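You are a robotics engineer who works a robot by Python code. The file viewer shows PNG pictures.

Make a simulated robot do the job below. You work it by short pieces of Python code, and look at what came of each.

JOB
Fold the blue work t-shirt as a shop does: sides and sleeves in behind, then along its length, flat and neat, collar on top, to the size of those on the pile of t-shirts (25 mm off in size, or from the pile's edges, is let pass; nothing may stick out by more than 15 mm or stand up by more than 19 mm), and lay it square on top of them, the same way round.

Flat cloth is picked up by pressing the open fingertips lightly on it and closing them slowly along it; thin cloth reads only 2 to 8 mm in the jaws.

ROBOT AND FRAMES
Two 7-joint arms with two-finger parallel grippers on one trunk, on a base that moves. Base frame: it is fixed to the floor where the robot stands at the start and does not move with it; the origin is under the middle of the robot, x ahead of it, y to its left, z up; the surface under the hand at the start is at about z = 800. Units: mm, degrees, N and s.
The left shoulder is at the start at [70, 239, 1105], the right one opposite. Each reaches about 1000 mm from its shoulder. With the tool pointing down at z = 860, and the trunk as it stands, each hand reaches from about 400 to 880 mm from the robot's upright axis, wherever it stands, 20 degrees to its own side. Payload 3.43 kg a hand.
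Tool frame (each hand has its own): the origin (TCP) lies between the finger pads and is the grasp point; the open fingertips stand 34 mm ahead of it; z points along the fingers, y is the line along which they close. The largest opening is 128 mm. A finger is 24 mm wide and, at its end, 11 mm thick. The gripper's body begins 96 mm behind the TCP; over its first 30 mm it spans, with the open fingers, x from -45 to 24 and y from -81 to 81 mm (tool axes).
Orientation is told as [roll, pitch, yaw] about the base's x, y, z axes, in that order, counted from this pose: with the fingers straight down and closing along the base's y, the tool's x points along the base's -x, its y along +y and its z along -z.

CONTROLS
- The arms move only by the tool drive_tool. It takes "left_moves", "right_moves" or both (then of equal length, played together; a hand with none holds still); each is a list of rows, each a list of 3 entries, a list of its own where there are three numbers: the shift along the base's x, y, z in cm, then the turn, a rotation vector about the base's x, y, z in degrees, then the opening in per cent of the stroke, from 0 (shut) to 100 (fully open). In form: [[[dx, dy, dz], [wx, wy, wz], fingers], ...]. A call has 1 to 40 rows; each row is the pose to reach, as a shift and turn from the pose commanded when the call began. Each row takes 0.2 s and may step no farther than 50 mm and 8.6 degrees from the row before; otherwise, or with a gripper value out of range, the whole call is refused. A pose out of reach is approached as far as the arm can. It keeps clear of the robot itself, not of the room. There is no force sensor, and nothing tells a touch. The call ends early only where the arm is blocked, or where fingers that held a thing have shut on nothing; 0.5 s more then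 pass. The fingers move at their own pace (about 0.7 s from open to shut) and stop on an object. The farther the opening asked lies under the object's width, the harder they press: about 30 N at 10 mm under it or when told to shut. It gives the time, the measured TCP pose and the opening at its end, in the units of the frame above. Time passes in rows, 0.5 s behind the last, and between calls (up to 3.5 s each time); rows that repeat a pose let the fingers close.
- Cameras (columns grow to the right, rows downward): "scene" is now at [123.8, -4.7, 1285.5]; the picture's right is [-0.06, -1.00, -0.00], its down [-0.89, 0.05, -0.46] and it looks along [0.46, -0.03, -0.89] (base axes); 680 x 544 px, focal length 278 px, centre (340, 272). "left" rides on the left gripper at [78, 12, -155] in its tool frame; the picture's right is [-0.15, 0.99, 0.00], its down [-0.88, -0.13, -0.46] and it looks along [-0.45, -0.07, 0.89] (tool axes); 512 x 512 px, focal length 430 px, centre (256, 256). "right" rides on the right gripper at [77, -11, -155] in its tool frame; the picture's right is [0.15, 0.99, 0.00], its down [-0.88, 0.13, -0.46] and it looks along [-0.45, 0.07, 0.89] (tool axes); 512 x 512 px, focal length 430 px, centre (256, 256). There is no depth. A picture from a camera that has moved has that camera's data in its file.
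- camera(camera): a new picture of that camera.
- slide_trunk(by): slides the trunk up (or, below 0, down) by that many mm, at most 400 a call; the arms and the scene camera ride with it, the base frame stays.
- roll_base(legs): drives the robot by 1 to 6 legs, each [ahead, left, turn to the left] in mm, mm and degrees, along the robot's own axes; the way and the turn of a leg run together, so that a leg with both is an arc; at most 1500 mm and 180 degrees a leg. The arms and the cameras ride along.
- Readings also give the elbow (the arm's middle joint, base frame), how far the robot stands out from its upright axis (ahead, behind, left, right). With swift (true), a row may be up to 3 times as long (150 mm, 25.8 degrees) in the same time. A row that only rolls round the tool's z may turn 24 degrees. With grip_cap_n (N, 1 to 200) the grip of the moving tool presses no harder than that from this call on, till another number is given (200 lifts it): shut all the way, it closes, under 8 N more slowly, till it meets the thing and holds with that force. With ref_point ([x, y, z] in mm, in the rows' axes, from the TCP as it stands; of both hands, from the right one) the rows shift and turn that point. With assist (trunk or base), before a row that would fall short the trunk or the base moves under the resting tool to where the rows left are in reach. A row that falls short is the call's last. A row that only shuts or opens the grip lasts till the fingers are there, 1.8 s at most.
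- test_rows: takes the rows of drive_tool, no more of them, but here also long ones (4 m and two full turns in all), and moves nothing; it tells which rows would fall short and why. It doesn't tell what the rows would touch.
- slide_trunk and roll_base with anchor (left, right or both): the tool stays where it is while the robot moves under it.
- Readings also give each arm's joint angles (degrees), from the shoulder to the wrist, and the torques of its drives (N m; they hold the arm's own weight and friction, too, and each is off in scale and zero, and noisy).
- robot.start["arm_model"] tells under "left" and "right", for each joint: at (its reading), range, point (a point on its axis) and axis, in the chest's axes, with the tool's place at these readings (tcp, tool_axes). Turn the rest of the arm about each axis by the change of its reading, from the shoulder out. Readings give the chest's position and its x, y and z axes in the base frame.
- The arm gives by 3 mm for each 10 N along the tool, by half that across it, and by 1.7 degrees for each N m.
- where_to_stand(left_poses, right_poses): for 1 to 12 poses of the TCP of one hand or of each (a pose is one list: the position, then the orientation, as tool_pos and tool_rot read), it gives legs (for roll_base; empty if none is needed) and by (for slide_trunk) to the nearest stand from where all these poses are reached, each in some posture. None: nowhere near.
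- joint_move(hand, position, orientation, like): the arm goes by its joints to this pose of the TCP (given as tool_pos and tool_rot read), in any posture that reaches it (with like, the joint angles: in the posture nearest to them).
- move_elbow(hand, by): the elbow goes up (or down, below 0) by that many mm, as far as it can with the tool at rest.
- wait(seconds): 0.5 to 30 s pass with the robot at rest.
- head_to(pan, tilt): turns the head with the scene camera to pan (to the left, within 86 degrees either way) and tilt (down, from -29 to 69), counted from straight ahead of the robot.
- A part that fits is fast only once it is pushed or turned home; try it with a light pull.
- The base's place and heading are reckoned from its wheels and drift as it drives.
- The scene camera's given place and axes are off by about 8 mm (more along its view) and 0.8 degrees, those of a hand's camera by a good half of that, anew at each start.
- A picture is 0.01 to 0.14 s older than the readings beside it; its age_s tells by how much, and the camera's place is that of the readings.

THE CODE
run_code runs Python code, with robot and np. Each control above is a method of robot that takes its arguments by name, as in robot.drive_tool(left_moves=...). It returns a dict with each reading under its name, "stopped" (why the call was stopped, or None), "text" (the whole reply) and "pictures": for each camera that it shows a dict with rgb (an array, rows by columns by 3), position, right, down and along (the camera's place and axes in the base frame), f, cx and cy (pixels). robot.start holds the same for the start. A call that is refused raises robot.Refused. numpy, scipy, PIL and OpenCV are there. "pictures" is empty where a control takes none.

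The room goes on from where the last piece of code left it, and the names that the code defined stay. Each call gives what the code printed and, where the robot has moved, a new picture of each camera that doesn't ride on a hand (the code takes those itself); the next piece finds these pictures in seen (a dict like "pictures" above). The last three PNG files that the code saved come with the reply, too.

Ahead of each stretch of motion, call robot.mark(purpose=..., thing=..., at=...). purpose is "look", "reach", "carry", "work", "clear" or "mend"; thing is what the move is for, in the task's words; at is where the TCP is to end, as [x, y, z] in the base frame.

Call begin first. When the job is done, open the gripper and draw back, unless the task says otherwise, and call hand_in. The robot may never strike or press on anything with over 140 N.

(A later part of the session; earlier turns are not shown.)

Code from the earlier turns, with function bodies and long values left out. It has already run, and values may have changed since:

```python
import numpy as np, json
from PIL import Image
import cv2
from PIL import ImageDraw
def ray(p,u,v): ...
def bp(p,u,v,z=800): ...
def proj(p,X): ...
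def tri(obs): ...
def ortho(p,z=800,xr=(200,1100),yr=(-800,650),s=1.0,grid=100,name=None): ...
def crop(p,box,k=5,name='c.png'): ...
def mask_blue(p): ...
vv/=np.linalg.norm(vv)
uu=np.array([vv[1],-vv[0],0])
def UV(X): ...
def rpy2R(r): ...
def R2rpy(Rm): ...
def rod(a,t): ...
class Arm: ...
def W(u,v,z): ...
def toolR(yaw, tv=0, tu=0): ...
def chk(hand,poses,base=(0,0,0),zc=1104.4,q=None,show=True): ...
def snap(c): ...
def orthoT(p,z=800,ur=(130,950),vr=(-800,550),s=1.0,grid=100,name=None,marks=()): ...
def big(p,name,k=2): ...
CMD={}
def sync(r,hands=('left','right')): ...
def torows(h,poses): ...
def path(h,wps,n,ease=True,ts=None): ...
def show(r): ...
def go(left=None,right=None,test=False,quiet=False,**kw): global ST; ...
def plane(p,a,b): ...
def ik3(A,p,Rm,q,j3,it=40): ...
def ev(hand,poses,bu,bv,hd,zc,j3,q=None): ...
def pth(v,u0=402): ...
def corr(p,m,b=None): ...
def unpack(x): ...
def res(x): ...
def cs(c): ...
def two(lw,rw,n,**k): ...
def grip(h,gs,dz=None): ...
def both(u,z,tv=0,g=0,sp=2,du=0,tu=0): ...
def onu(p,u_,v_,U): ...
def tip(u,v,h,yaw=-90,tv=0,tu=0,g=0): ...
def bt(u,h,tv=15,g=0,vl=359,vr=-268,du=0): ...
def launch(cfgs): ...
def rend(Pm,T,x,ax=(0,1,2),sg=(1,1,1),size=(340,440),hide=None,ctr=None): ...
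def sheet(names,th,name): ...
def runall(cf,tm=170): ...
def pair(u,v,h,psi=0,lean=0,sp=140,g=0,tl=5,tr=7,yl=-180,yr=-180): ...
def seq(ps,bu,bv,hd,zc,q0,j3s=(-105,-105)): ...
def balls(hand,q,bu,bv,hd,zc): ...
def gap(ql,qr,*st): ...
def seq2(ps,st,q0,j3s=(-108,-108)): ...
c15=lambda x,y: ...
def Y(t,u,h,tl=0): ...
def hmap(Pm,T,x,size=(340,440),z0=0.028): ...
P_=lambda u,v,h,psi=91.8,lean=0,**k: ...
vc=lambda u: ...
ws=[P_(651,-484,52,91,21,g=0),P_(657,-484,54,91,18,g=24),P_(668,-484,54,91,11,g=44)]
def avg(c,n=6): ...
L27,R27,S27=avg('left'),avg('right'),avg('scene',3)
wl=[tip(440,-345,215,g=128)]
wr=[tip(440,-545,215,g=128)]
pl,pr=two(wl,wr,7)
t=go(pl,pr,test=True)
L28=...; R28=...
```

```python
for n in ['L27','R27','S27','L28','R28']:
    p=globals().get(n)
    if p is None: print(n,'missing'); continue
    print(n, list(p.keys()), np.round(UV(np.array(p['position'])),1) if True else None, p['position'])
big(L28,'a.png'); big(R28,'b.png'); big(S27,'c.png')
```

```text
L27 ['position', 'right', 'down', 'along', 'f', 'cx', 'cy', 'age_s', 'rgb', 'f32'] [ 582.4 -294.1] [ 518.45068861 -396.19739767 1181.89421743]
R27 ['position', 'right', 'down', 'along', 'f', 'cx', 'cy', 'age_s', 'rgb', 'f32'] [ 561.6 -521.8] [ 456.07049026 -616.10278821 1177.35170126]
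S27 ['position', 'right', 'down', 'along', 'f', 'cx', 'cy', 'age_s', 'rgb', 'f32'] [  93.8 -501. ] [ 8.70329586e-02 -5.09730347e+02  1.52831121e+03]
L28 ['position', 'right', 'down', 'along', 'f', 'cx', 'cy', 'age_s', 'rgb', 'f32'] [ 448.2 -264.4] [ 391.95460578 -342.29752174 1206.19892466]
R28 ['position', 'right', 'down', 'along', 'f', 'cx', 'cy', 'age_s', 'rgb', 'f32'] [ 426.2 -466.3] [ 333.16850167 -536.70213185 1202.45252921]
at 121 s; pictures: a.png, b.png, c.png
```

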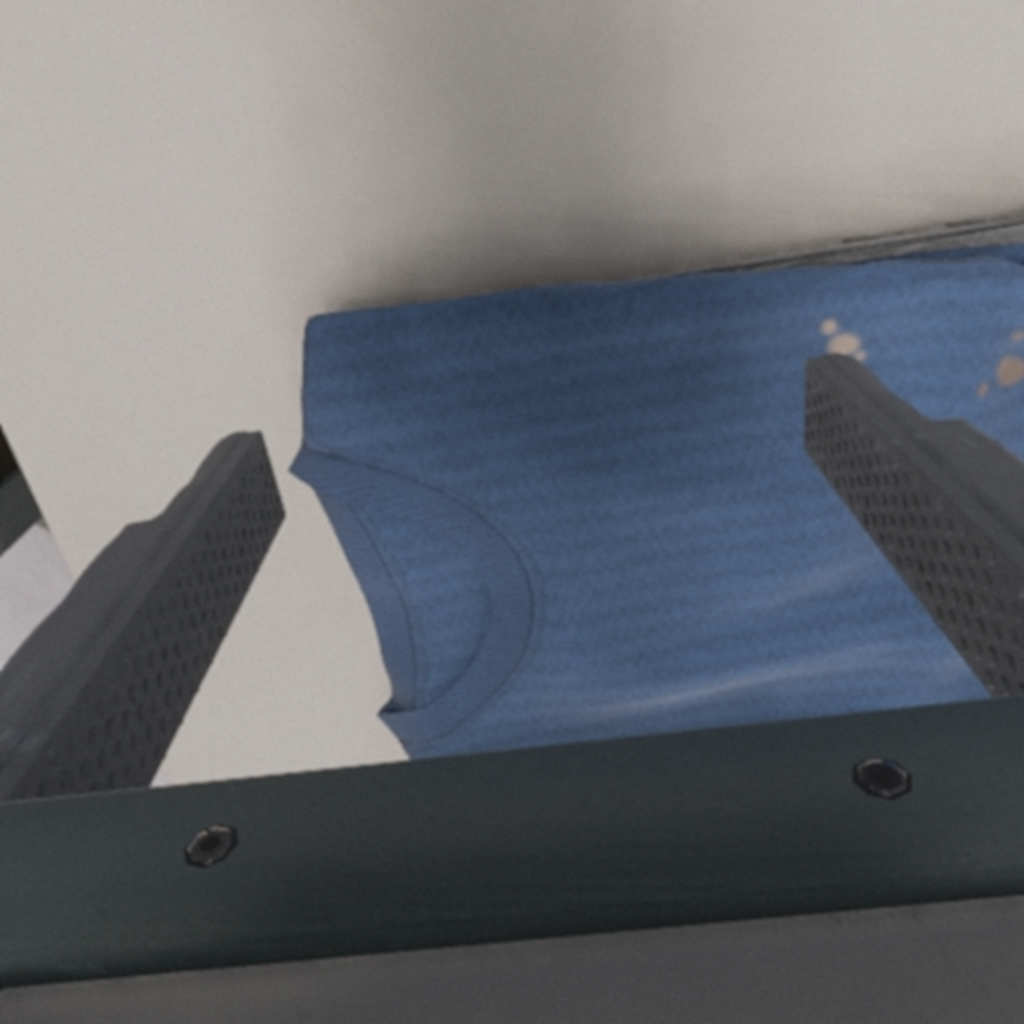

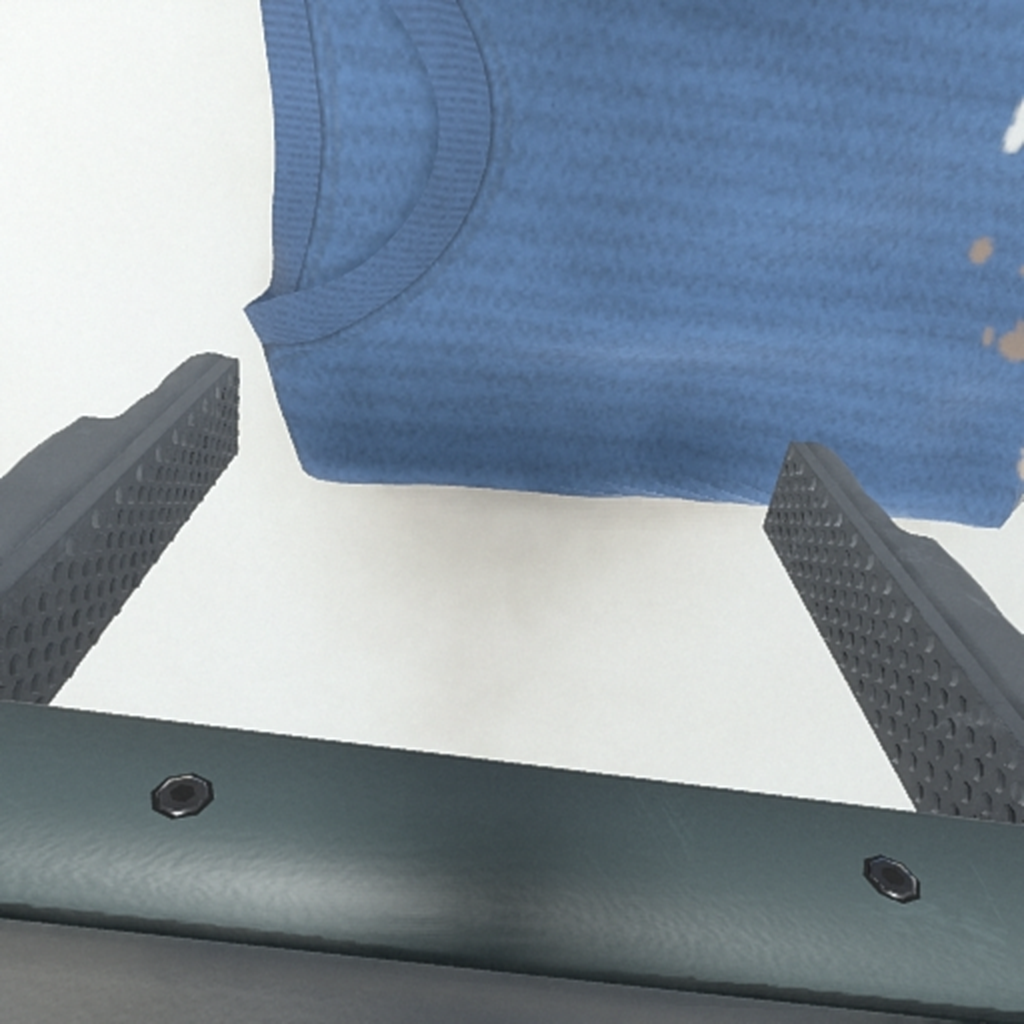

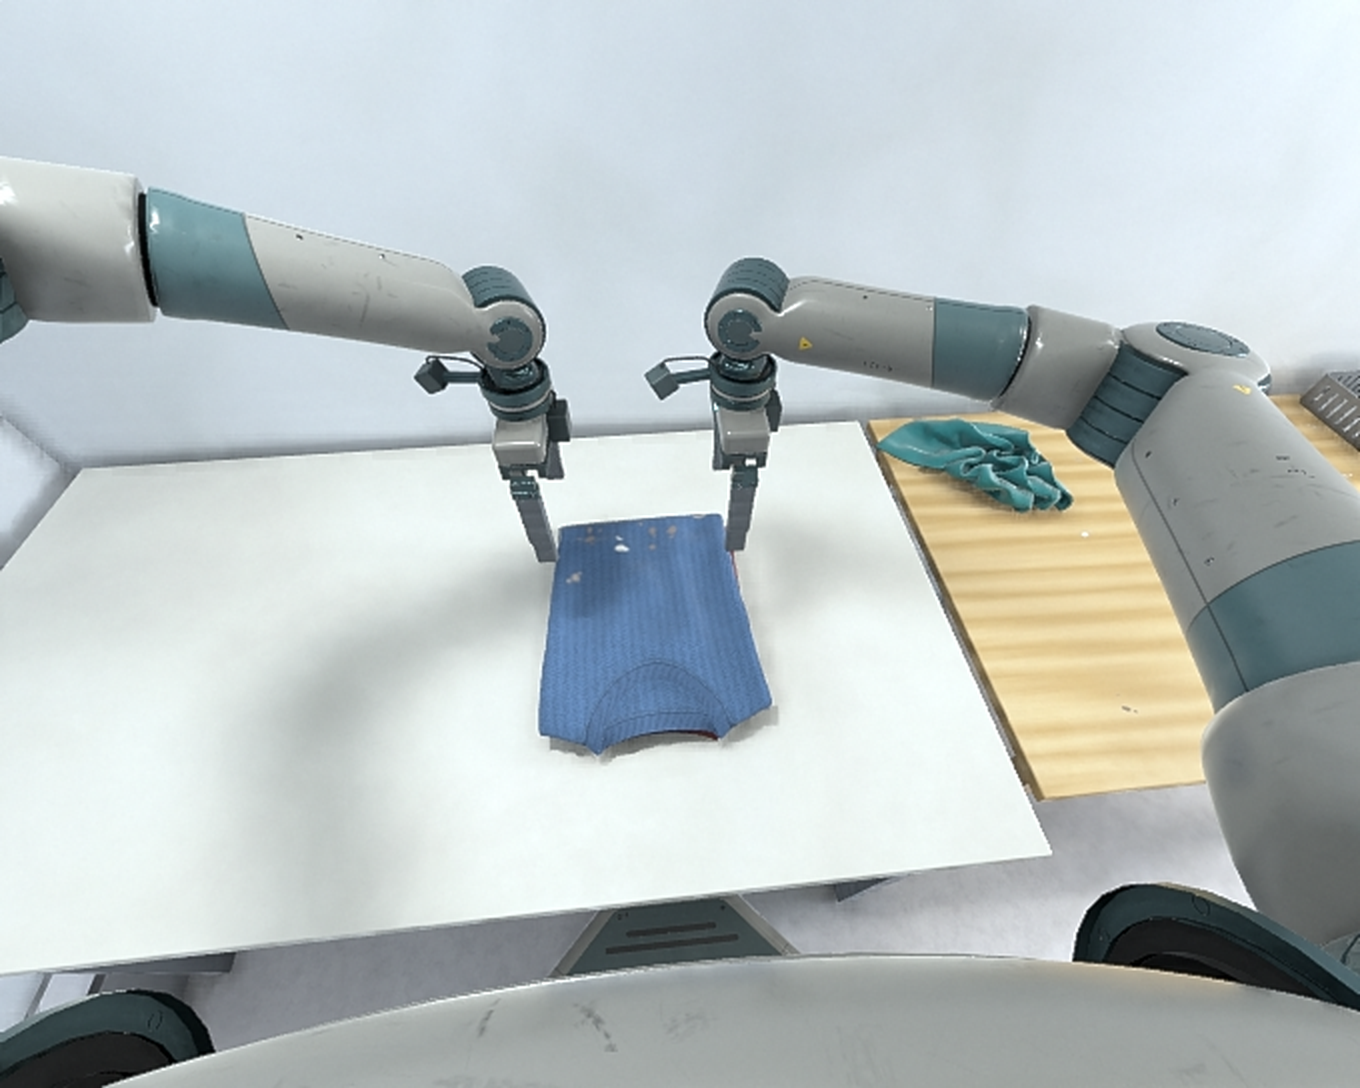

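```python
from scipy import ndimage as ndi
ur=(290,700); vr=(-660,-325); s=1.0
us=np.arange(ur[1],ur[0],-1/s)-0.5/s; vs=np.arange(vr[1],vr[0],-1/s)-0.5/s
Ug,Vg=np.meshgrid(us,vs,indexing='ij')
def prep(p):
    f=p['f32']; g=f.mean(2)
    r,gr,b=f[...,0],f[...,1],f[...,2]
    blue=(b-r>25)&(b-gr>10)
    blue=ndi.binary_closing(blue,iterations=1)
    fill=ndi.binary_fill_holes(blue)
    lab,n=ndi.label(fill)
    sz=ndi.sum(fill,lab,range(1,n+1)); m=(lab==(np.argmax(sz)+1))
    m=ndi.binary_erosion(m,iterations=2)
    return np.log(g+5).astype(np.float32),m.astype(np.float32)
PP={k:(globals()[k],)+prep(globals()[k]) for k in ['L27','R27','L28','R28']}
def warp(k,z):
    p,g,m=PP[k]
    Wd=Ug[...,None]*uu+Vg[...,None]*vv+np.array([0,0,z])
    uv=proj(p,Wd).astype(np.float32)
    I=cv2.remap(g,uv[...,0]-0.5,uv[...,1]-0.5,cv2.INTER_CUBIC)
    Mk=cv2.remap(m,uv[...,0]-0.5,uv[...,1]-0.5,cv2.INTER_LINEAR)>0.99
    Mk=Mk.astype(np.float32)
    lo=cv2.GaussianBlur(I*Mk,(0,0),4)/(cv2.GaussianBlur(Mk,(0,0),4)+1e-6)
    hi=cv2.GaussianBlur(I*Mk,(0,0),0.9)/(cv2.GaussianBlur(Mk,(0,0),0.9)+1e-6)
    return np.clip(hi-lo,-0.06,0.06)*Mk,Mk
zs=np.arange(825,890,1.0)
WW={k:[warp(k,z) for z in zs] for k in PP}
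def ncc(a,b,sg=6):
    out=[];wts=[]
    for (A,Ma),(B,Mb) in zip(WW[a],WW[b]):
        m=Ma*Mb
        G=lambda x:cv2.GaussianBlur(x,(0,0),sg)
        w=G(m)
        c=G(A*B*m)/np.sqrt(G(A*A*m)*G(B*B*m)+1e-14)
        out.append(np.where(w>0.3,c,0)); wts.append(w)
    return np.array(out),np.array(wts)
import matplotlib
matplotlib.use('Agg')
import matplotlib.pyplot as plt
prs=[('L27','L28'),('R27','R28'),('L27','R27'),('L28','R28'),('L27','R28'),('L28','R27')]
NC={pr:ncc(*pr) for pr in prs}
fig,ax=plt.subplots(2,3,figsize=(16,12))
for a,pr in zip(ax.ravel(),prs):
    c,w=NC[pr]; z=zs[c.argmax(0)]; z=np.where(c.max(0)>0.4,z,np.nan)
    im=a.imshow(z,extent=[vr[1],vr[0],ur[0],ur[1]],vmin=835,vmax=875,cmap='turbo'); a.set_title(str(pr)); plt.colorbar(im,ax=a)
plt.tight_layout(); plt.savefig('h.png',dpi=80)
```

```text
Traceback (most recent call last):
  File "code60", line 38, in <module>
    import matplotlib
ModuleNotFoundError: No module named 'matplotlib'
at 121 s; pictures: none, as the robot has not moved
```

```python
prs=[('L27','L28'),('R27','R28'),('L27','R27'),('L28','R28'),('L27','R28'),('L28','R27')]
NC={pr:ncc(*pr) for pr in prs}
def colz(z,lo=835,hi=875,title='',k=1.5,lab=True):
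    t=np.clip((np.nan_to_num(z,nan=lo)-lo)/(hi-lo),0,1)
    c=cv2.applyColorMap((t*255).astype(np.uint8),cv2.COLORMAP_TURBO)[...,::-1].copy()
    c[np.isnan(z)]=255
    I=Image.fromarray(c).resize((int(c.shape[1]*k),int(c.shape[0]*k)),Image.NEAREST)
    d=ImageDraw.Draw(I); d.text((3,3),title,fill=(0,0,0))
    if lab:
        for i in range(20,z.shape[0],30):
            for j in range(15,z.shape[1],25):
                if not np.isnan(z[i,j]): d.text((j*k-6,i*k-5),'%d'%(z[i,j]-800),fill=(0,0,0))
    return np.array(I)
ims=[]
for pr in prs:
    c,w=NC[pr]; z=zs[c.argmax(0)]; z=np.where(c.max(0)>0.4,z,np.nan)
    ims.append(colz(z,title=str(pr)))
Image.fromarray(np.vstack([np.hstack(ims[:3]),np.hstack(ims[3:])])).save('h.png')
```

```text
at 121 s; pictures: h.png
```

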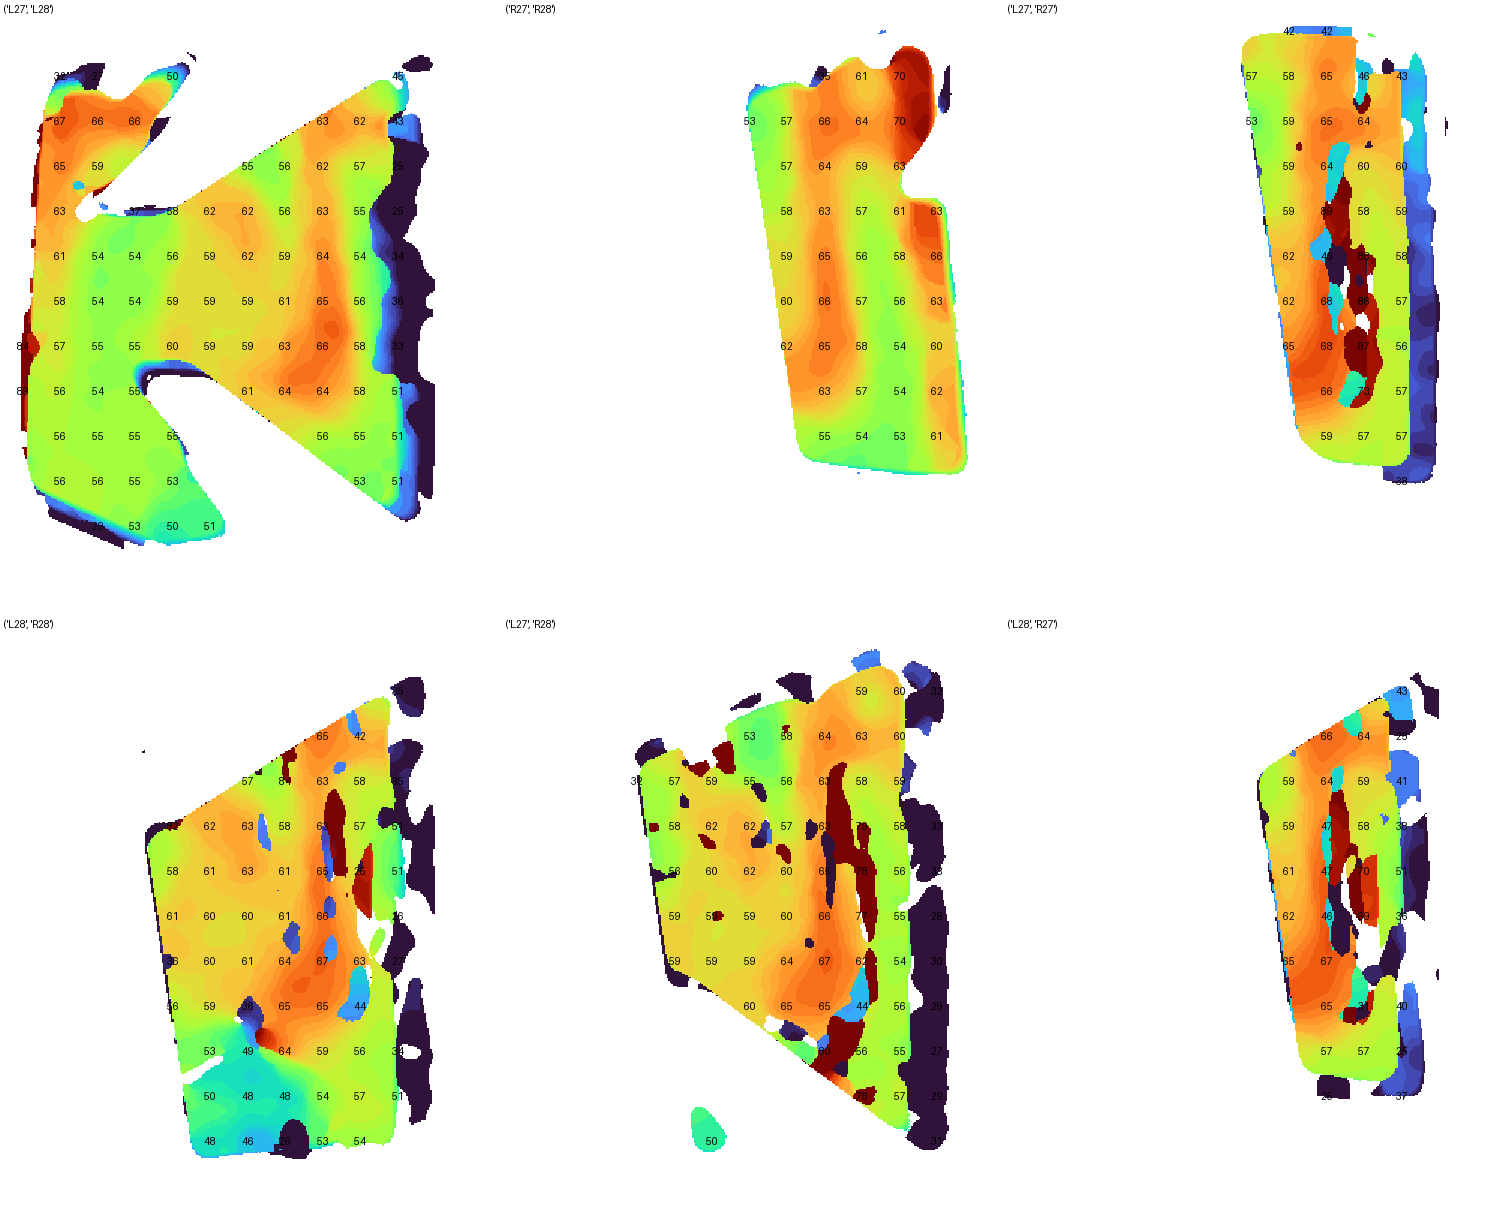

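```python
big(R27,'a.png'); big(L27,'b.png')
c1,w1=ncc('R27','R28',4); c2,w2=ncc('L27','L28',4); c3,w3=ncc('L28','R28',4)
def best(c,th=0.6):
    z=zs[c.argmax(0)]; return np.where((c.max(0)>th)&(z>838)&(z<886),z,np.nan)
z1,z2,z3=best(c1),best(c2),best(c3,0.7)
zz=np.where(np.isnan(z1),np.where((Vg>-575)&(Vg<-352),z2,np.nan),z1); zz=np.where(np.isnan(zz)&(Vg>-560),z3,zz)
print(np.nanpercentile(zz,[1,5,10,25,50,75,90,95,99,99.9]))
print('    ',*['%4d'%v for v in range(-560,-640,-5)])
for u in range(680,400,-10):
    print(u,*['%4.0f'%(z1[int(ur[1]-u),int(vr[1]-v)]-800) for v in range(-560,-640,-5)])
Image.fromarray(colz(zz,k=2.5)).save('h.png')
```

```text
[845. 850. 853. 855. 858. 862. 865. 866. 872. 874.]
     -560 -565 -570 -575 -580 -585 -590 -595 -600 -605 -610 -615 -620 -625 -630 -635
680  nan  nan  nan  nan  nan  nan  nan  nan  nan  nan  nan  nan  nan  nan  nan  nan
670  nan  nan  nan  nan  nan  nan  nan  nan  nan  nan  nan  nan  nan  nan  nan  nan
660   59  nan  nan  nan  nan  nan   72   72   73   74  nan  nan  nan  nan  nan  nan
650   62   61   61   62   64   67   69   72   72   73   68  nan  nan  nan  nan  nan
640   62   60   60   61   63   65   70   72   72   73   68  nan  nan  nan  nan  nan
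630   63   62   61   63   64   65   69   72   74   73   69   41  nan  nan  nan  nan
620   64   64   63   64   64   65   70   72   74   74   70  nan  nan  nan  nan  nan
610   65   64   64   64   64   67   68   70  nan  nan  nan  nan  nan  nan  nan  nan
600   61   62   62   63   64   65   68   70   71  nan  nan  nan  nan  nan  nan  nan
590   59   59   59   59   61   63   65  nan  nan  nan  nan  nan  nan  nan  nan  nan
580   58   58   58   58   60   60  nan  nan  nan  nan  nan  nan  nan  nan  nan  nan
570   57   57   57   57   58   59  nan  nan  nan  nan  nan  nan  nan  nan  nan  nan
560   57   57   56   56   57   59   62   63   68   71   69   63  nan  nan  nan  nan
550   57   56   55   56   57   58   61   63   68   68   68   66   53  nan  nan  nan
540   57   56   55   55   55   56   58   64   66   67   67   67   55  nan  nan  nan
530   57   56   55   55   56   57   58   61   64   66   66   66   56  nan  nan  nan
520   58   56   55   55   55   55   57   59   61   64   65   65   59  nan  nan  nan
510   59   57   55   54   54   55   56   57   59   63   63   63   61  nan  nan  nan
500   59   57   55   55   54   54   55   58   59   61   63   63   63  nan  nan  nan
490   61   58   55   54   54   54   54   57   57   60   62   63   66  nan  nan  nan
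480   62  nan   55   54   54   54   54   57   57   58   60   60   60   59  nan  nan
470  nan  nan   56   55   54   53   53   67   56   57   59   61   61   60  nan  nan
460   62  nan   57   55   55   54   54   54   55   57   61   61   61   60  nan  nan
450   61   59   56   54   54   54   54   54   55   58   60   61   62   62  nan  nan
440   59   57   56   55   54   54   53   54   55   58   62   63   63   63   51  nan
430   57   57   55   54   54   54   54   54   55   57   60   62   62   63   53  nan
420   56   55   54   54   53   54   54   54   56   58   59   61   63   63   55  nan
410   54   54   53   53   53   53   53   54   54   57   58   61   62   63   59  nan
at 121 s; pictures: a.png, b.png, h.png
```

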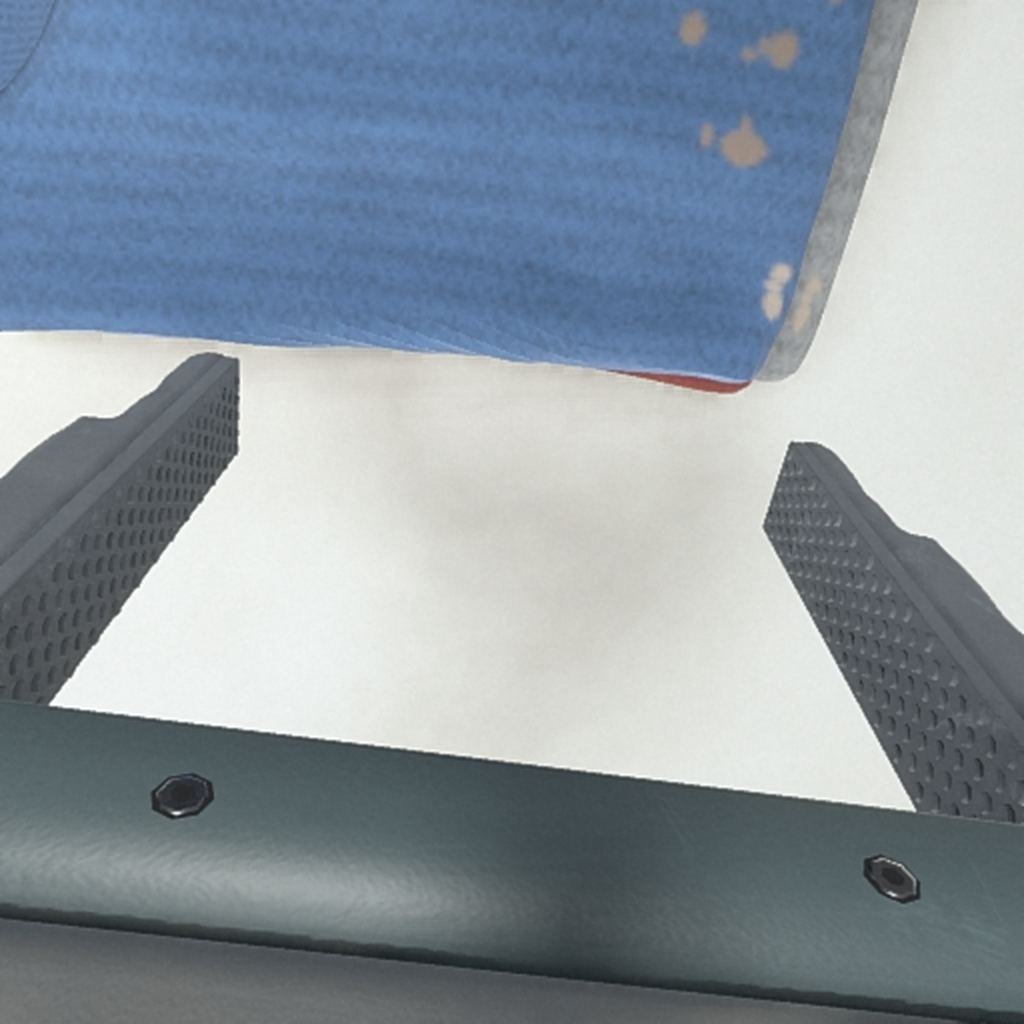

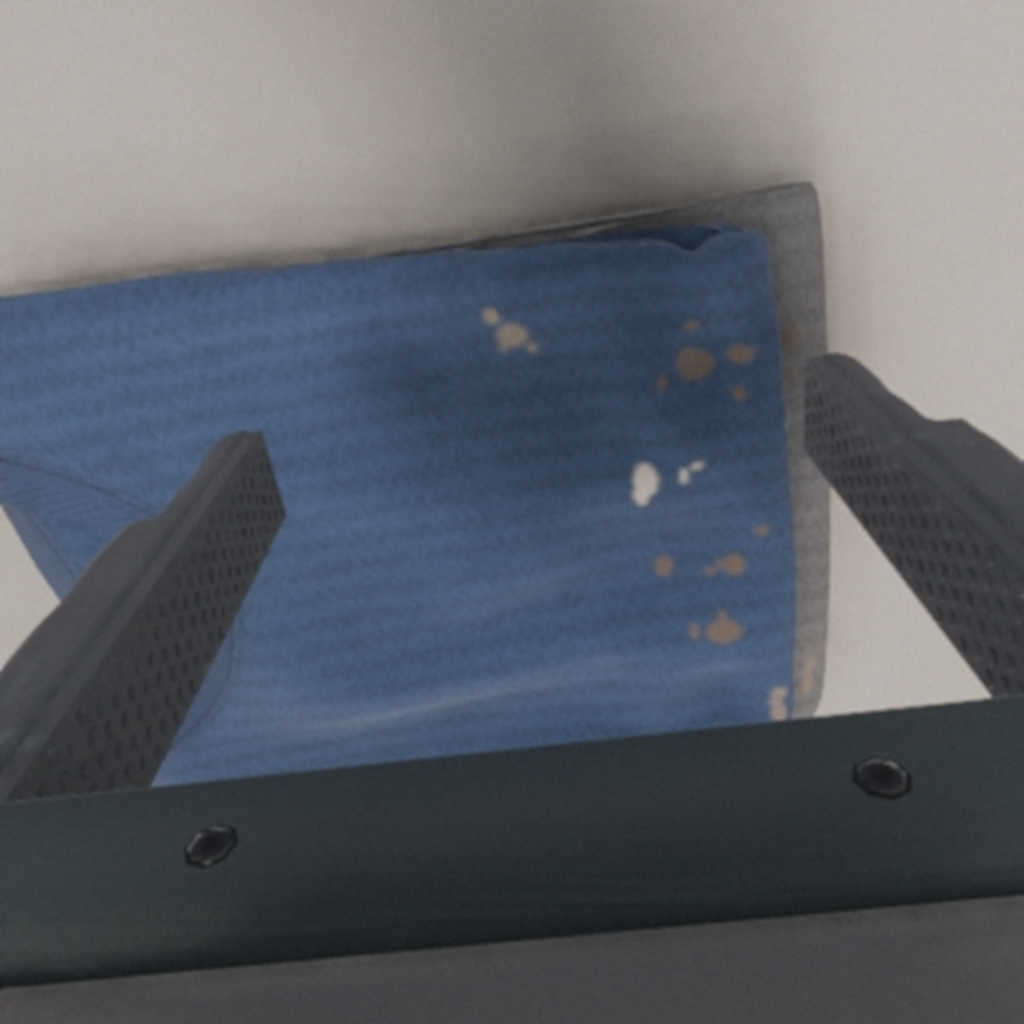

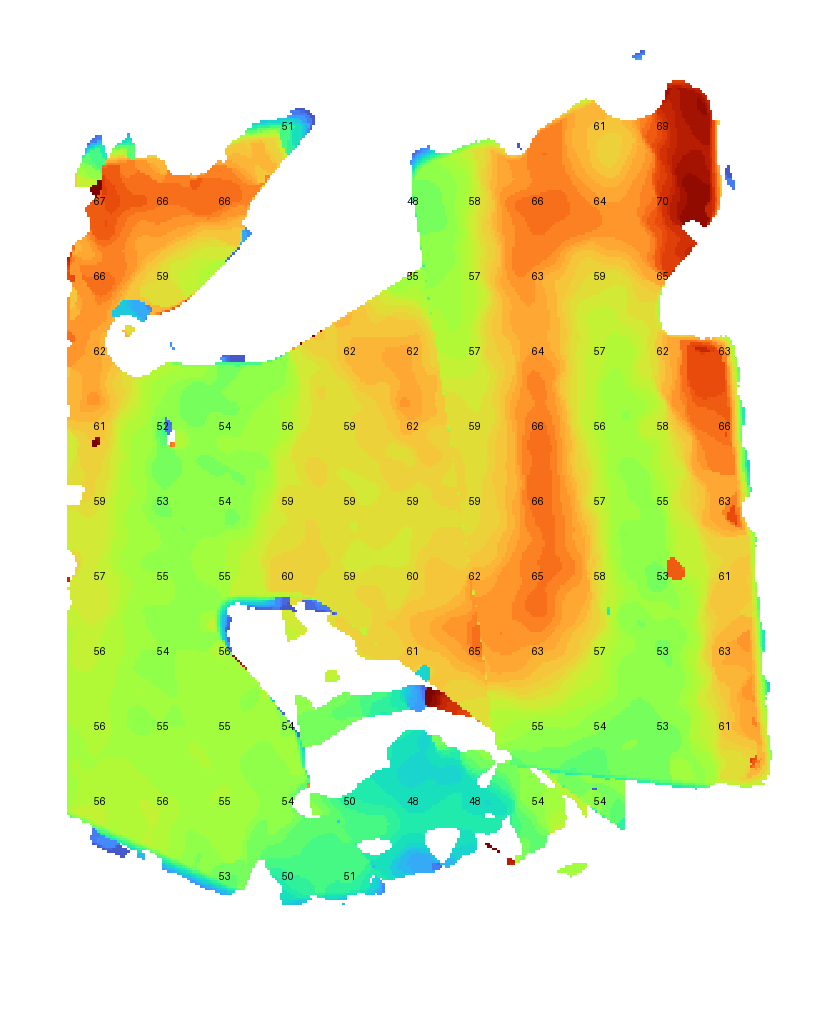

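```python
gL,gR=28,26
pl,pr=two([tip(590,-372,125,g=45),tip(620,-376,85,g=gL)],[tip(603,-591,125,g=45),tip(634,-598,85,g=gR)],9)
r=go(pl,pr,test=True)
sv={k:list(v) for k,v in CMD.items()}
CMD['left']=list(pl[-1]); CMD['right']=list(pr[-1])
ql,qr=two([tip(620,-376,48,g=gL)],[tip(634,-598,48,g=gR)],5)
CMD.update(sv)
r=go(pl+ql,pr+qr,test=True)
```

```text
every row is in reach
every row is in reach
at 121 s; pictures: scene
```

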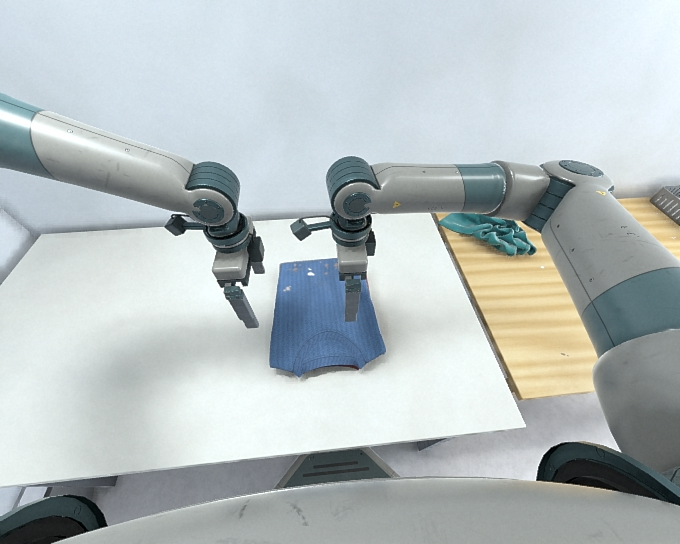

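```python
robot.mark(purpose="reach",thing="blue work t-shirt (fold corners)",at=[float(x) for x in pr[-1][0]])
r=go(pl,pr)
La,Ra=avg('left',4),avg('right',4)
robot.mark(purpose="work",thing="blue work t-shirt (pat the fold flat)",at=[float(x) for x in qr[-1][0]])
r=go(ql,qr)
for h in('left','right'): print(h,np.round(np.array(r[h+'_tool_pos'])-CMD[h][0],1),r[h+'_joint torques'])
Lb,Rb=avg('left',4),avg('right',4)
Image.fromarray(np.vstack([np.hstack([La['rgb'],Ra['rgb']]),np.hstack([Lb['rgb'],Rb['rgb']])])).resize((1536,1536),Image.LANCZOS).save('a.png')
```

```text
t 124.2 stopped None stands out [740.0, 300.0, 440.0, 450.0] chest z 1330.1
left uvz [ 619.2 -376.5  919.1] meas-cmd [-0.8 -0.5  0.1] rot [0.1, 0.0, -100.7] grip 27.4 elbow [ 441. -141. 1330.] 
   q [92.4, 18.6, -122.8, 82.2, 97.1, -58.5, -29.7] tq [30.88, 0.4, 3.62, -1.39, 0.26, -0.43, 0.23]
right uvz [ 632.5 -598.2  919.4] meas-cmd [-1.5 -0.2  0.4] rot [0.2, -0.2, -100.7] grip 26.0 elbow [ 424. -864. 1208.] 
   q [72.4, 22.4, -87.4, 79.5, -105.8, 83.0, -31.5] tq [40.6, 1.27, 10.85, 2.47, -0.03, -0.01, -0.17]
left noise 2.833658
right noise 4.076243
t 125.5 stopped None stands out [740.0, 300.0, 430.0, 440.0] chest z 1330.3
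left uvz [ 619.5 -376.7  884.5] meas-cmd [-0.5 -0.7  2.5] rot [0.2, 0.1, -100.7] grip 27.4 elbow [ 442. -148. 1304.] 
   q [88.7, 17.6, -122.9, 79.2, 95.2, -57.0, -30.3] tq [28.8, -0.53, 3.7, -2.14, 0.5, -0.16, 0.02]
right uvz [ 632.7 -597.7  884.5] meas-cmd [-1.3  0.3  2.5] rot [0.2, -0.2, -100.8] grip 26.2 elbow [ 421. -856. 1190.] 
   q [69.9, 21.3, -88.3, 76.3, -107.5, 80.1, -32.9] tq [36.76, 1.13, 8.74, 1.74, -0.07, -0.01, -0.12]
left [-0.6 -0.6  2.5] [28.8, -0.53, 3.7, -2.14, 0.5, -0.16, 0.02]
right [-1.3  0.6  2.5] [36.76, 1.13, 8.74, 1.74, -0.07, -0.01, -0.12]
left noise 3.1555736
right noise 6.2627587
at 126 s; pictures: scene, a.png
```

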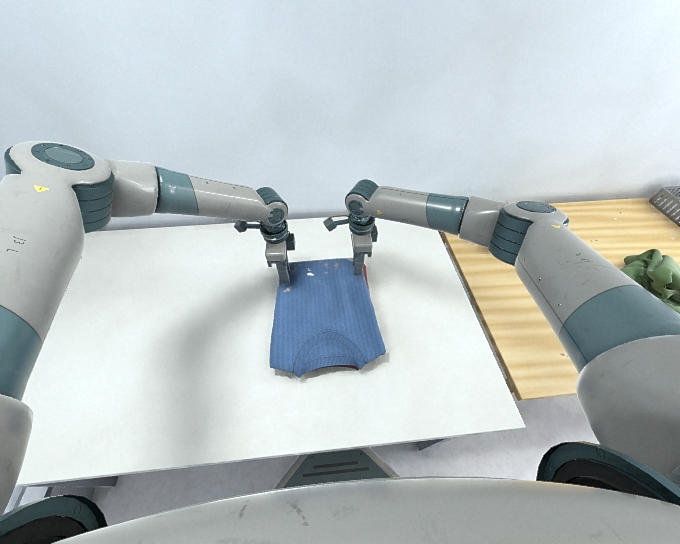

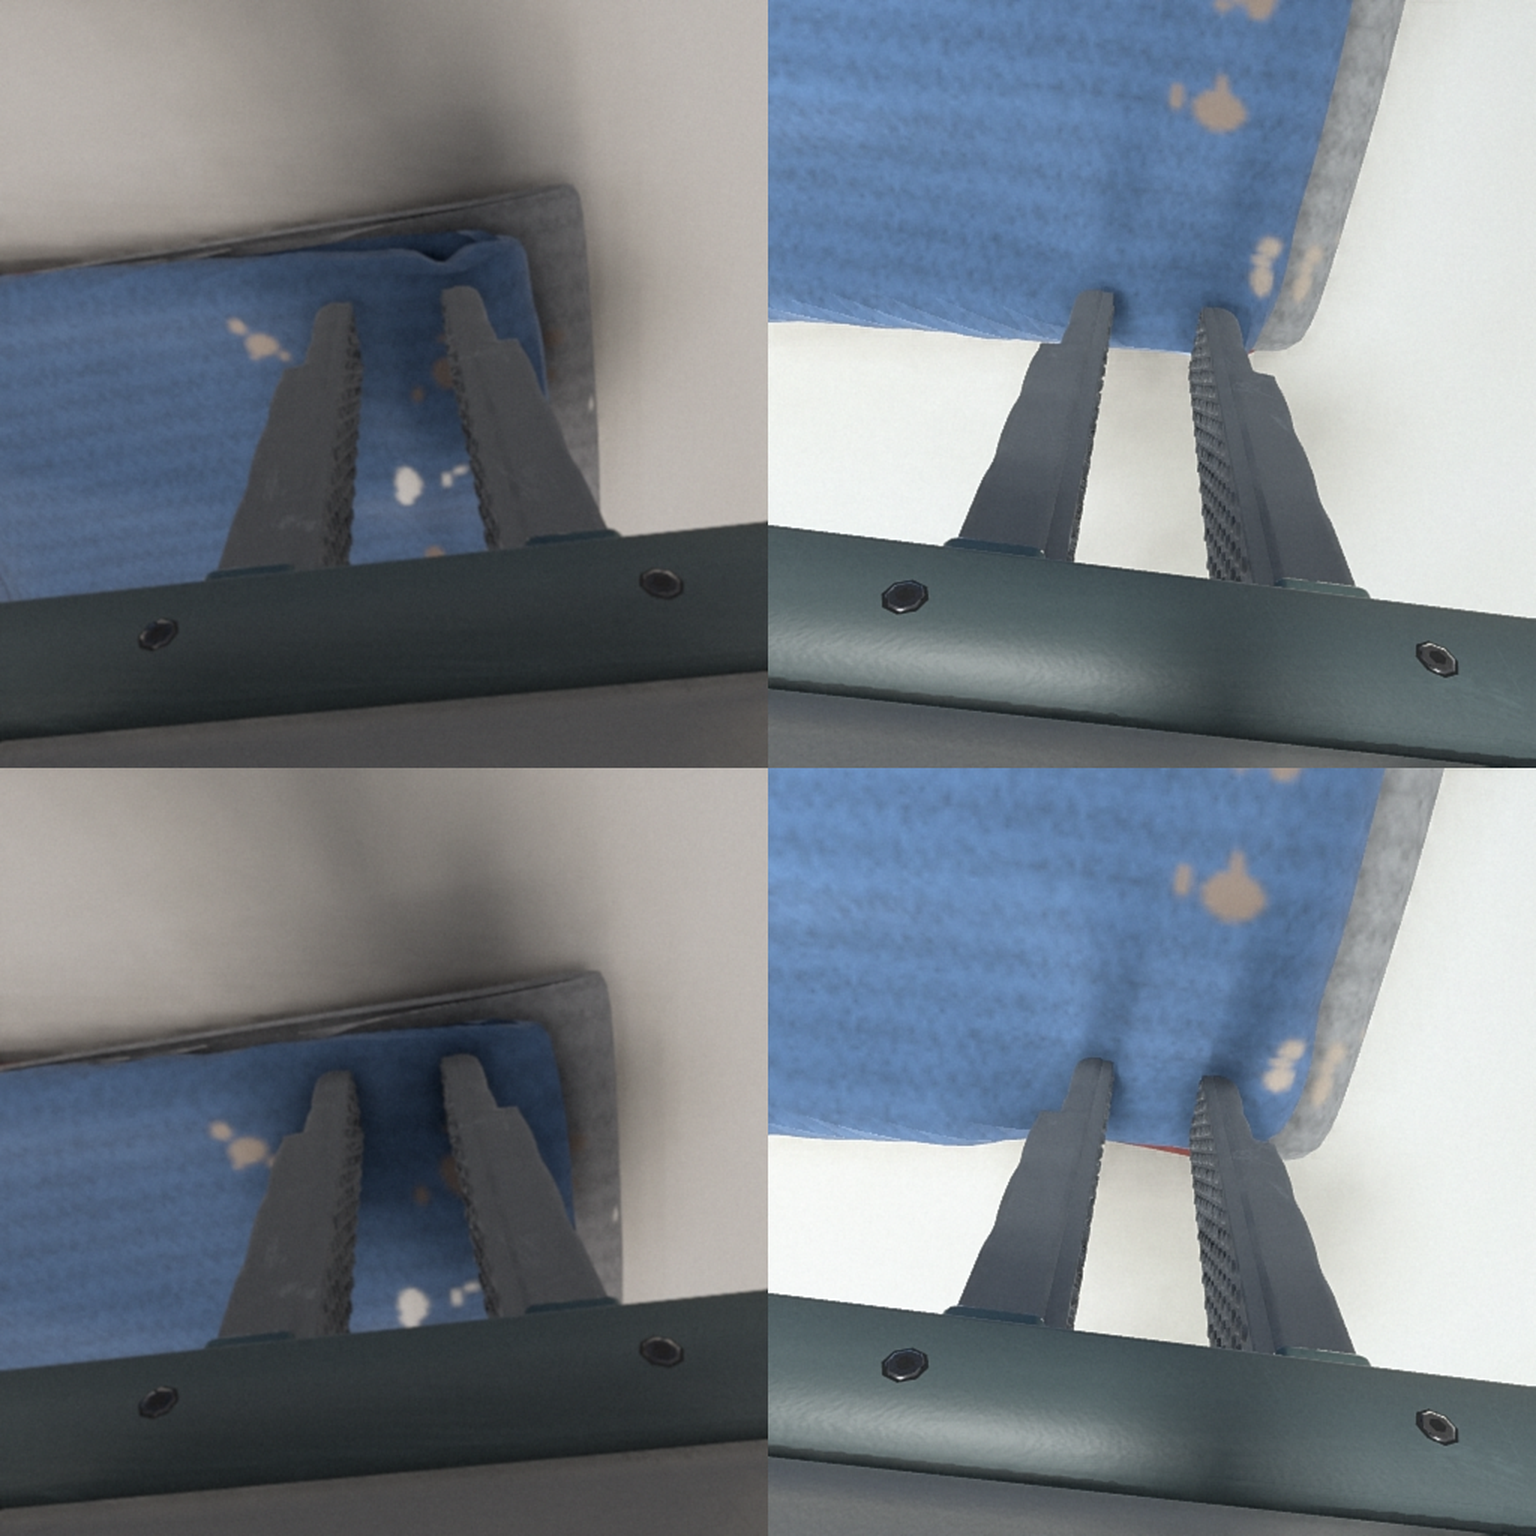

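```python
ul,ur_=two([tip(620,-376,85,g=gL),tip(610,-372,125,g=70)],[tip(634,-598,85,g=gR),tip(622,-592,125,g=70)],6)
robot.mark(purpose="clear",thing="blue work t-shirt",at=[float(x) for x in ur_[-1][0]])
r=go(ul,ur_)
Lc,Rc=avg('left',6),avg('right',6)
Image.fromarray(np.vstack([np.hstack([La['rgb'],Ra['rgb']]),np.hstack([Lc['rgb'],Rc['rgb']])])).resize((1536,1536),Image.LANCZOS).save('a.png')
```

```text
t 127.4 stopped None stands out [720.0, 300.0, 450.0, 460.0] chest z 1326.2
left uvz [ 609.6 -372.8  959.7] meas-cmd [-0.4 -0.8  0.7] rot [0.2, 0.0, -100.8] grip 70.6 elbow [ 435. -127. 1361.] 
   q [97.2, 20.6, -122.6, 87.5, 98.7, -60.3, -28.1] tq [31.8, -0.02, 4.95, -1.93, 0.34, -0.43, 0.06]
right uvz [ 620.5 -591.8  959. ] meas-cmd [-1.5  0.2  0. ] rot [0.2, -0.2, -100.8] grip 69.7 elbow [ 428. -872. 1225.] 
   q [75.3, 23.5, -86.1, 84.7, -103.8, 86.6, -28.0] tq [41.76, 0.83, 11.13, 2.41, -0.03, 0.02, -0.11]
left noise 4.5893745
right noise 6.3457375
at 127 s; pictures: scene, a.png
```

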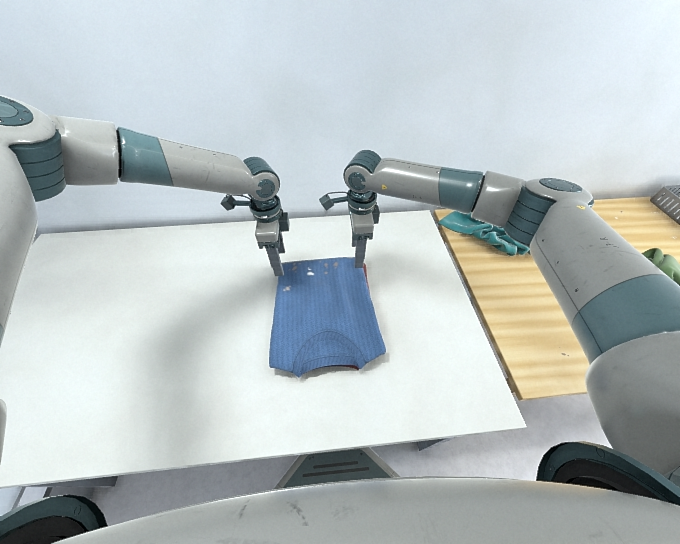

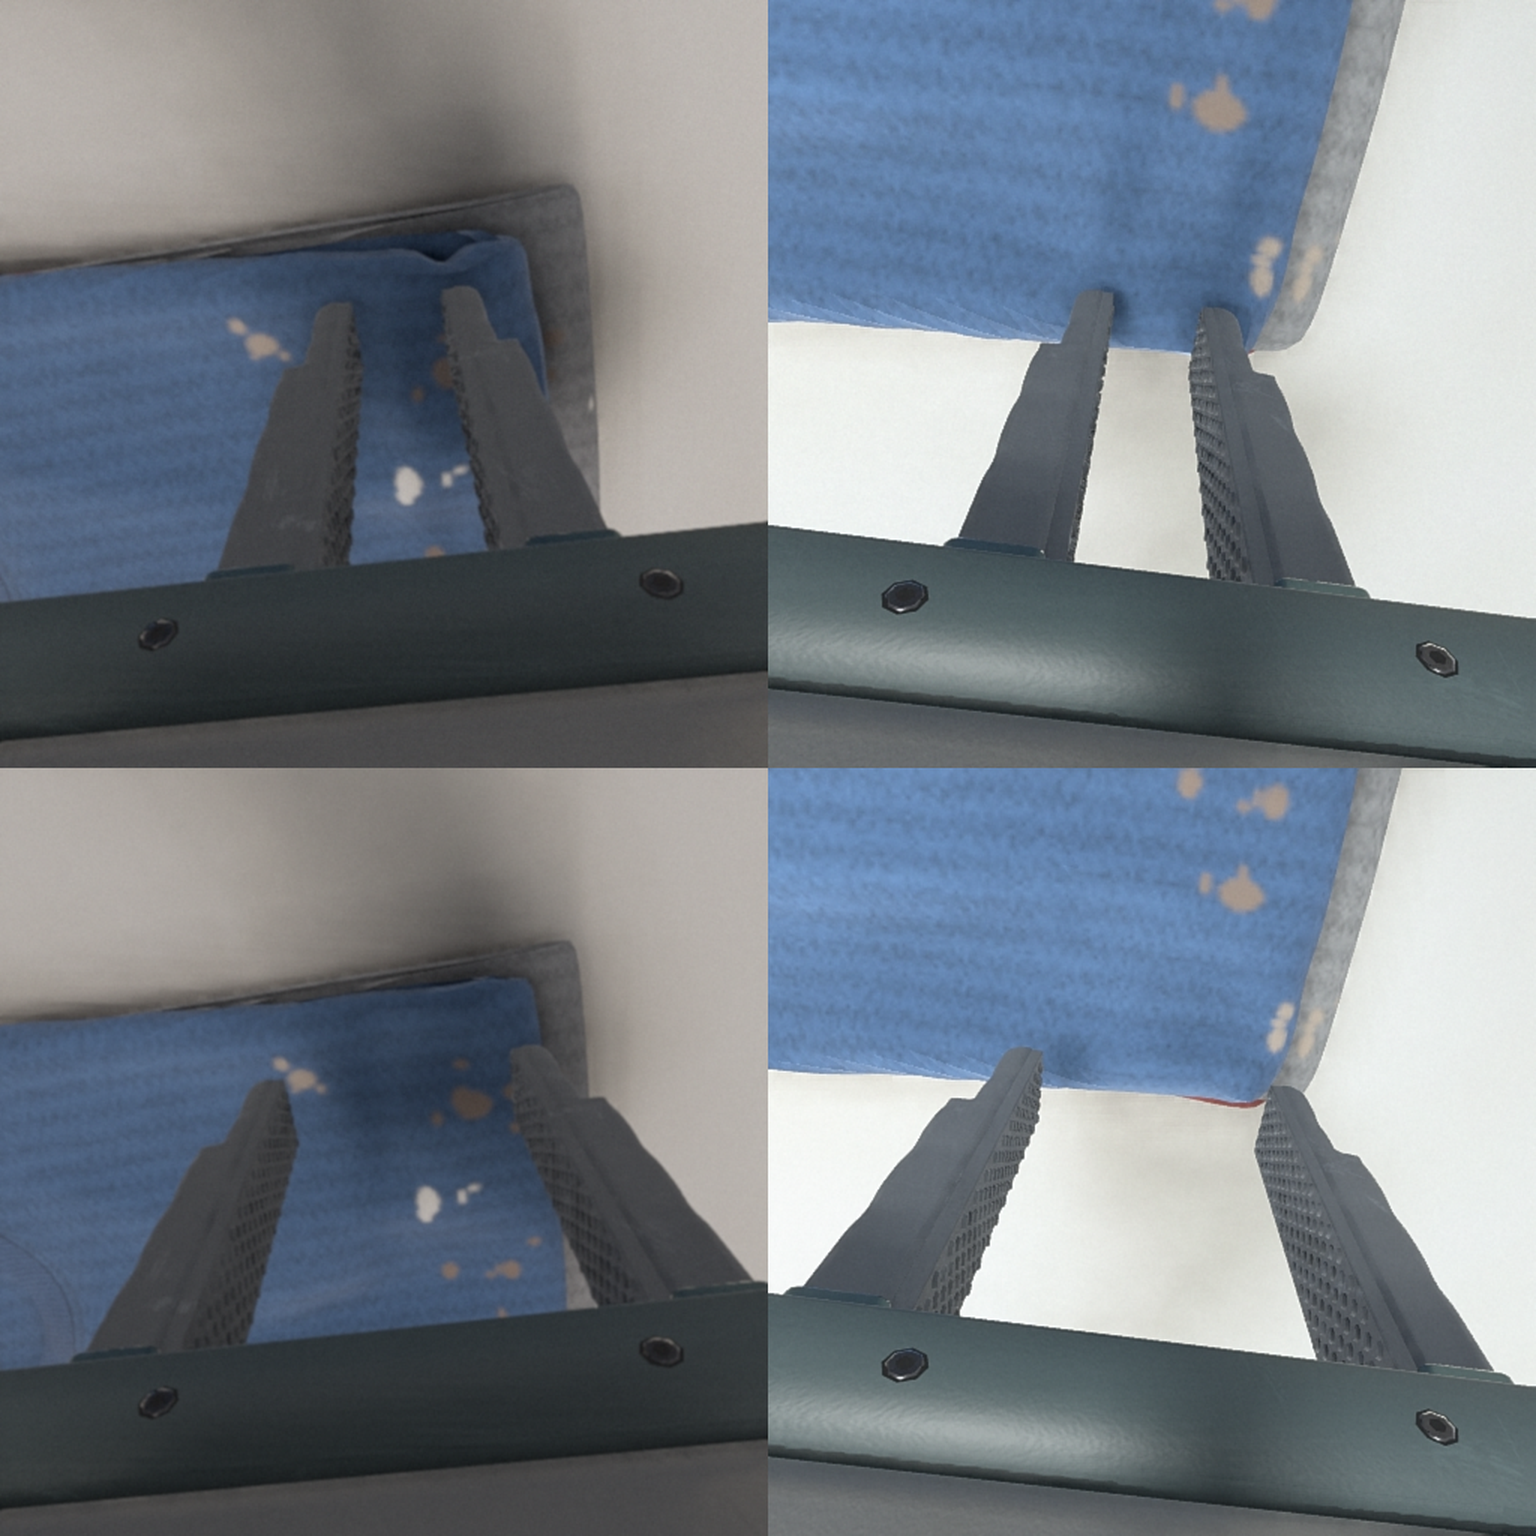

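```python
wl,wr=two([tip(490,-400,185,g=128)],[tip(490,-605,185,g=128)],6)
robot.mark(purpose="clear",thing="blue work t-shirt",at=[float(x) for x in wr[-1][0]])
r=go(wl,wr)
Ld,Rd=avg('left',8),avg('right',8)
for k in ['Lc','Rc','Ld','Rd']:
    PP[k]=(globals()[k],)+prep(globals()[k]); WW[k]=[warp(k,z) for z in zs]
ims=[];ZZ={}
for pr_ in [('Lc','Ld'),('Rc','Rd'),('Ld','Rd')]:
    c,w=ncc(*pr_,4); ZZ[pr_]=best(c); ims.append(colz(ZZ[pr_],title=str(pr_),k=1.6))
Image.fromarray(np.hstack(ims)).save('h.png')
z1=ZZ[('Rc','Rd')]
print('    ',*['%4d'%v for v in range(-530,-640,-5)])
for u in range(680,440,-10):
    print(u,*['%4.0f'%(z1[int(ur[1]-u),int(vr[1]-v)]-800) for v in range(-530,-640,-5)])
Image.fromarray(np.hstack([Ld['rgb'],Rd['rgb']])).resize((1792,896),Image.LANCZOS).save('a.png')
```

```text
t 129.0 stopped None stands out [610.0, 300.0, 460.0, 510.0] chest z 1327.2
left uvz [ 489.1 -400.7 1019.6] meas-cmd [-0.9 -0.7  0.6] rot [0.1, 0.2, -100.8] grip 128.1 elbow [ 420. -111. 1420.] 
   q [105.6, 22.9, -122.1, 112.8, 93.9, -61.0, -6.0] tq [27.89, -0.36, 4.13, -0.37, 0.33, -0.47, 0.12]
right uvz [ 488.6 -605.7 1018.9] meas-cmd [-1.4 -0.7 -0.1] rot [-0.1, 0.1, -100.8] grip 128.1 elbow [ 405. -935. 1244.] 
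   q [76.8, 32.5, -84.3, 114.6, -100.8, 93.2, -7.9] tq [35.79, 1.56, 10.81, 2.26, 0.04, -0.02, -0.14]
left noise 3.9547904
right noise 5.3131227
     -530 -535 -540 -545 -550 -555 -560 -565 -570 -575 -580 -585 -590 -595 -600 -605 -610 -615 -620 -625 -630 -635
680  nan  nan  nan  nan  nan  nan  nan  nan  nan  nan  nan  nan  nan  nan  nan  nan  nan  nan  nan  nan  nan  nan
670  nan  nan  nan  nan  nan  nan  nan  nan  nan  nan  nan  nan  nan  nan  nan  nan  nan  nan  nan  nan  nan  nan
660  nan  nan   49   48   48   64   63   66  nan  nan  nan  nan   62   64   65   52   51   47  nan  nan  nan  nan
650  nan  nan   66   65   63   62   61   59   60   60   60   61   64   65   64   63   61   47  nan  nan  nan  nan
640  nan   65   66   65   63   61   60   60   59   60   61   61   64   65   51   65   51   49  nan  nan  nan  nan
630   63   63   64   64   63   61   60   60   59   59   60   44   64   64   53   65   61   51  nan  nan  nan  nan
620   63   64   64   64   63   62   61   60   60   60   60   61   62   64   65   65   63   51  nan  nan  nan  nan
610   64   64   64   63   62   62   61   61   61   61   60   61   63   64   64   63   63   53   41  nan  nan  nan
600   63   64   63   62   60   59   58   58   59   58   58   60   64   65  nan  nan   64   53   44  nan  nan  nan
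590   62   62   61   60   58   57   57   57   57   57   58   59   64  nan  nan  nan   62   60   47  nan  nan  nan
580   62   62   62   60   58   57   56   56   56   57   58   59  nan   64  nan  nan   62   57  nan  nan  nan  nan
570   62   63   63   61   59   57   56   56   55   55   57   58  nan   64   64  nan  nan  nan  nan  nan  nan  nan
560   61   62   63   61   59   57   56   55   55   55   55   56   61   63   64   60   60  nan  nan  nan  nan  nan
550   60   62   63   60   59   57  nan  nan  nan   54   56   57   60   62   63   66   64   62   52  nan  nan  nan
540   62   63   63   62   59   57   55   54   54   54   55   56   58   63   64   64   64   64   56   39  nan  nan
530   61   63   63   63   59   57  nan   54   54   54   54   55   58   60   61   63   64   62   57  nan  nan  nan
520   61   64   64   63   61   45   44   54   53   53   53   55   56   60   62   64   64   64   57  nan  nan  nan
510   61   64   65   65   63   59   57   55   54   53   53   54   57   59   60   63   63   63   62   47  nan  nan
500   62   63   65   64   63   58   56   55   54   54   54   54   55   58   60   61   62   61   51   52  nan  nan
490   61   63   64   65   84   61   58   56   54   53   53   53   54   56   57   60   60   59   59   55  nan  nan
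480   61   63   65   65   63   62   59   57   54   53   53   53   53   54   55   59   59   60   60   58  nan  nan
470  nan  nan  nan  nan  nan  nan  nan   53   54   54   53   53   52   54   55   57   59   59   60   56  nan  nan
460  nan  nan  nan  nan  nan  nan  nan  nan  nan  nan  nan  nan  nan   40   41  nan  nan   44  nan  nan  nan  nan
450  nan  nan  nan  nan  nan  nan  nan  nan  nan  nan  nan  nan  nan  nan  nan  nan  nan  nan  nan  nan  nan  nan
at 129 s; pictures: scene, h.png, a.png
```

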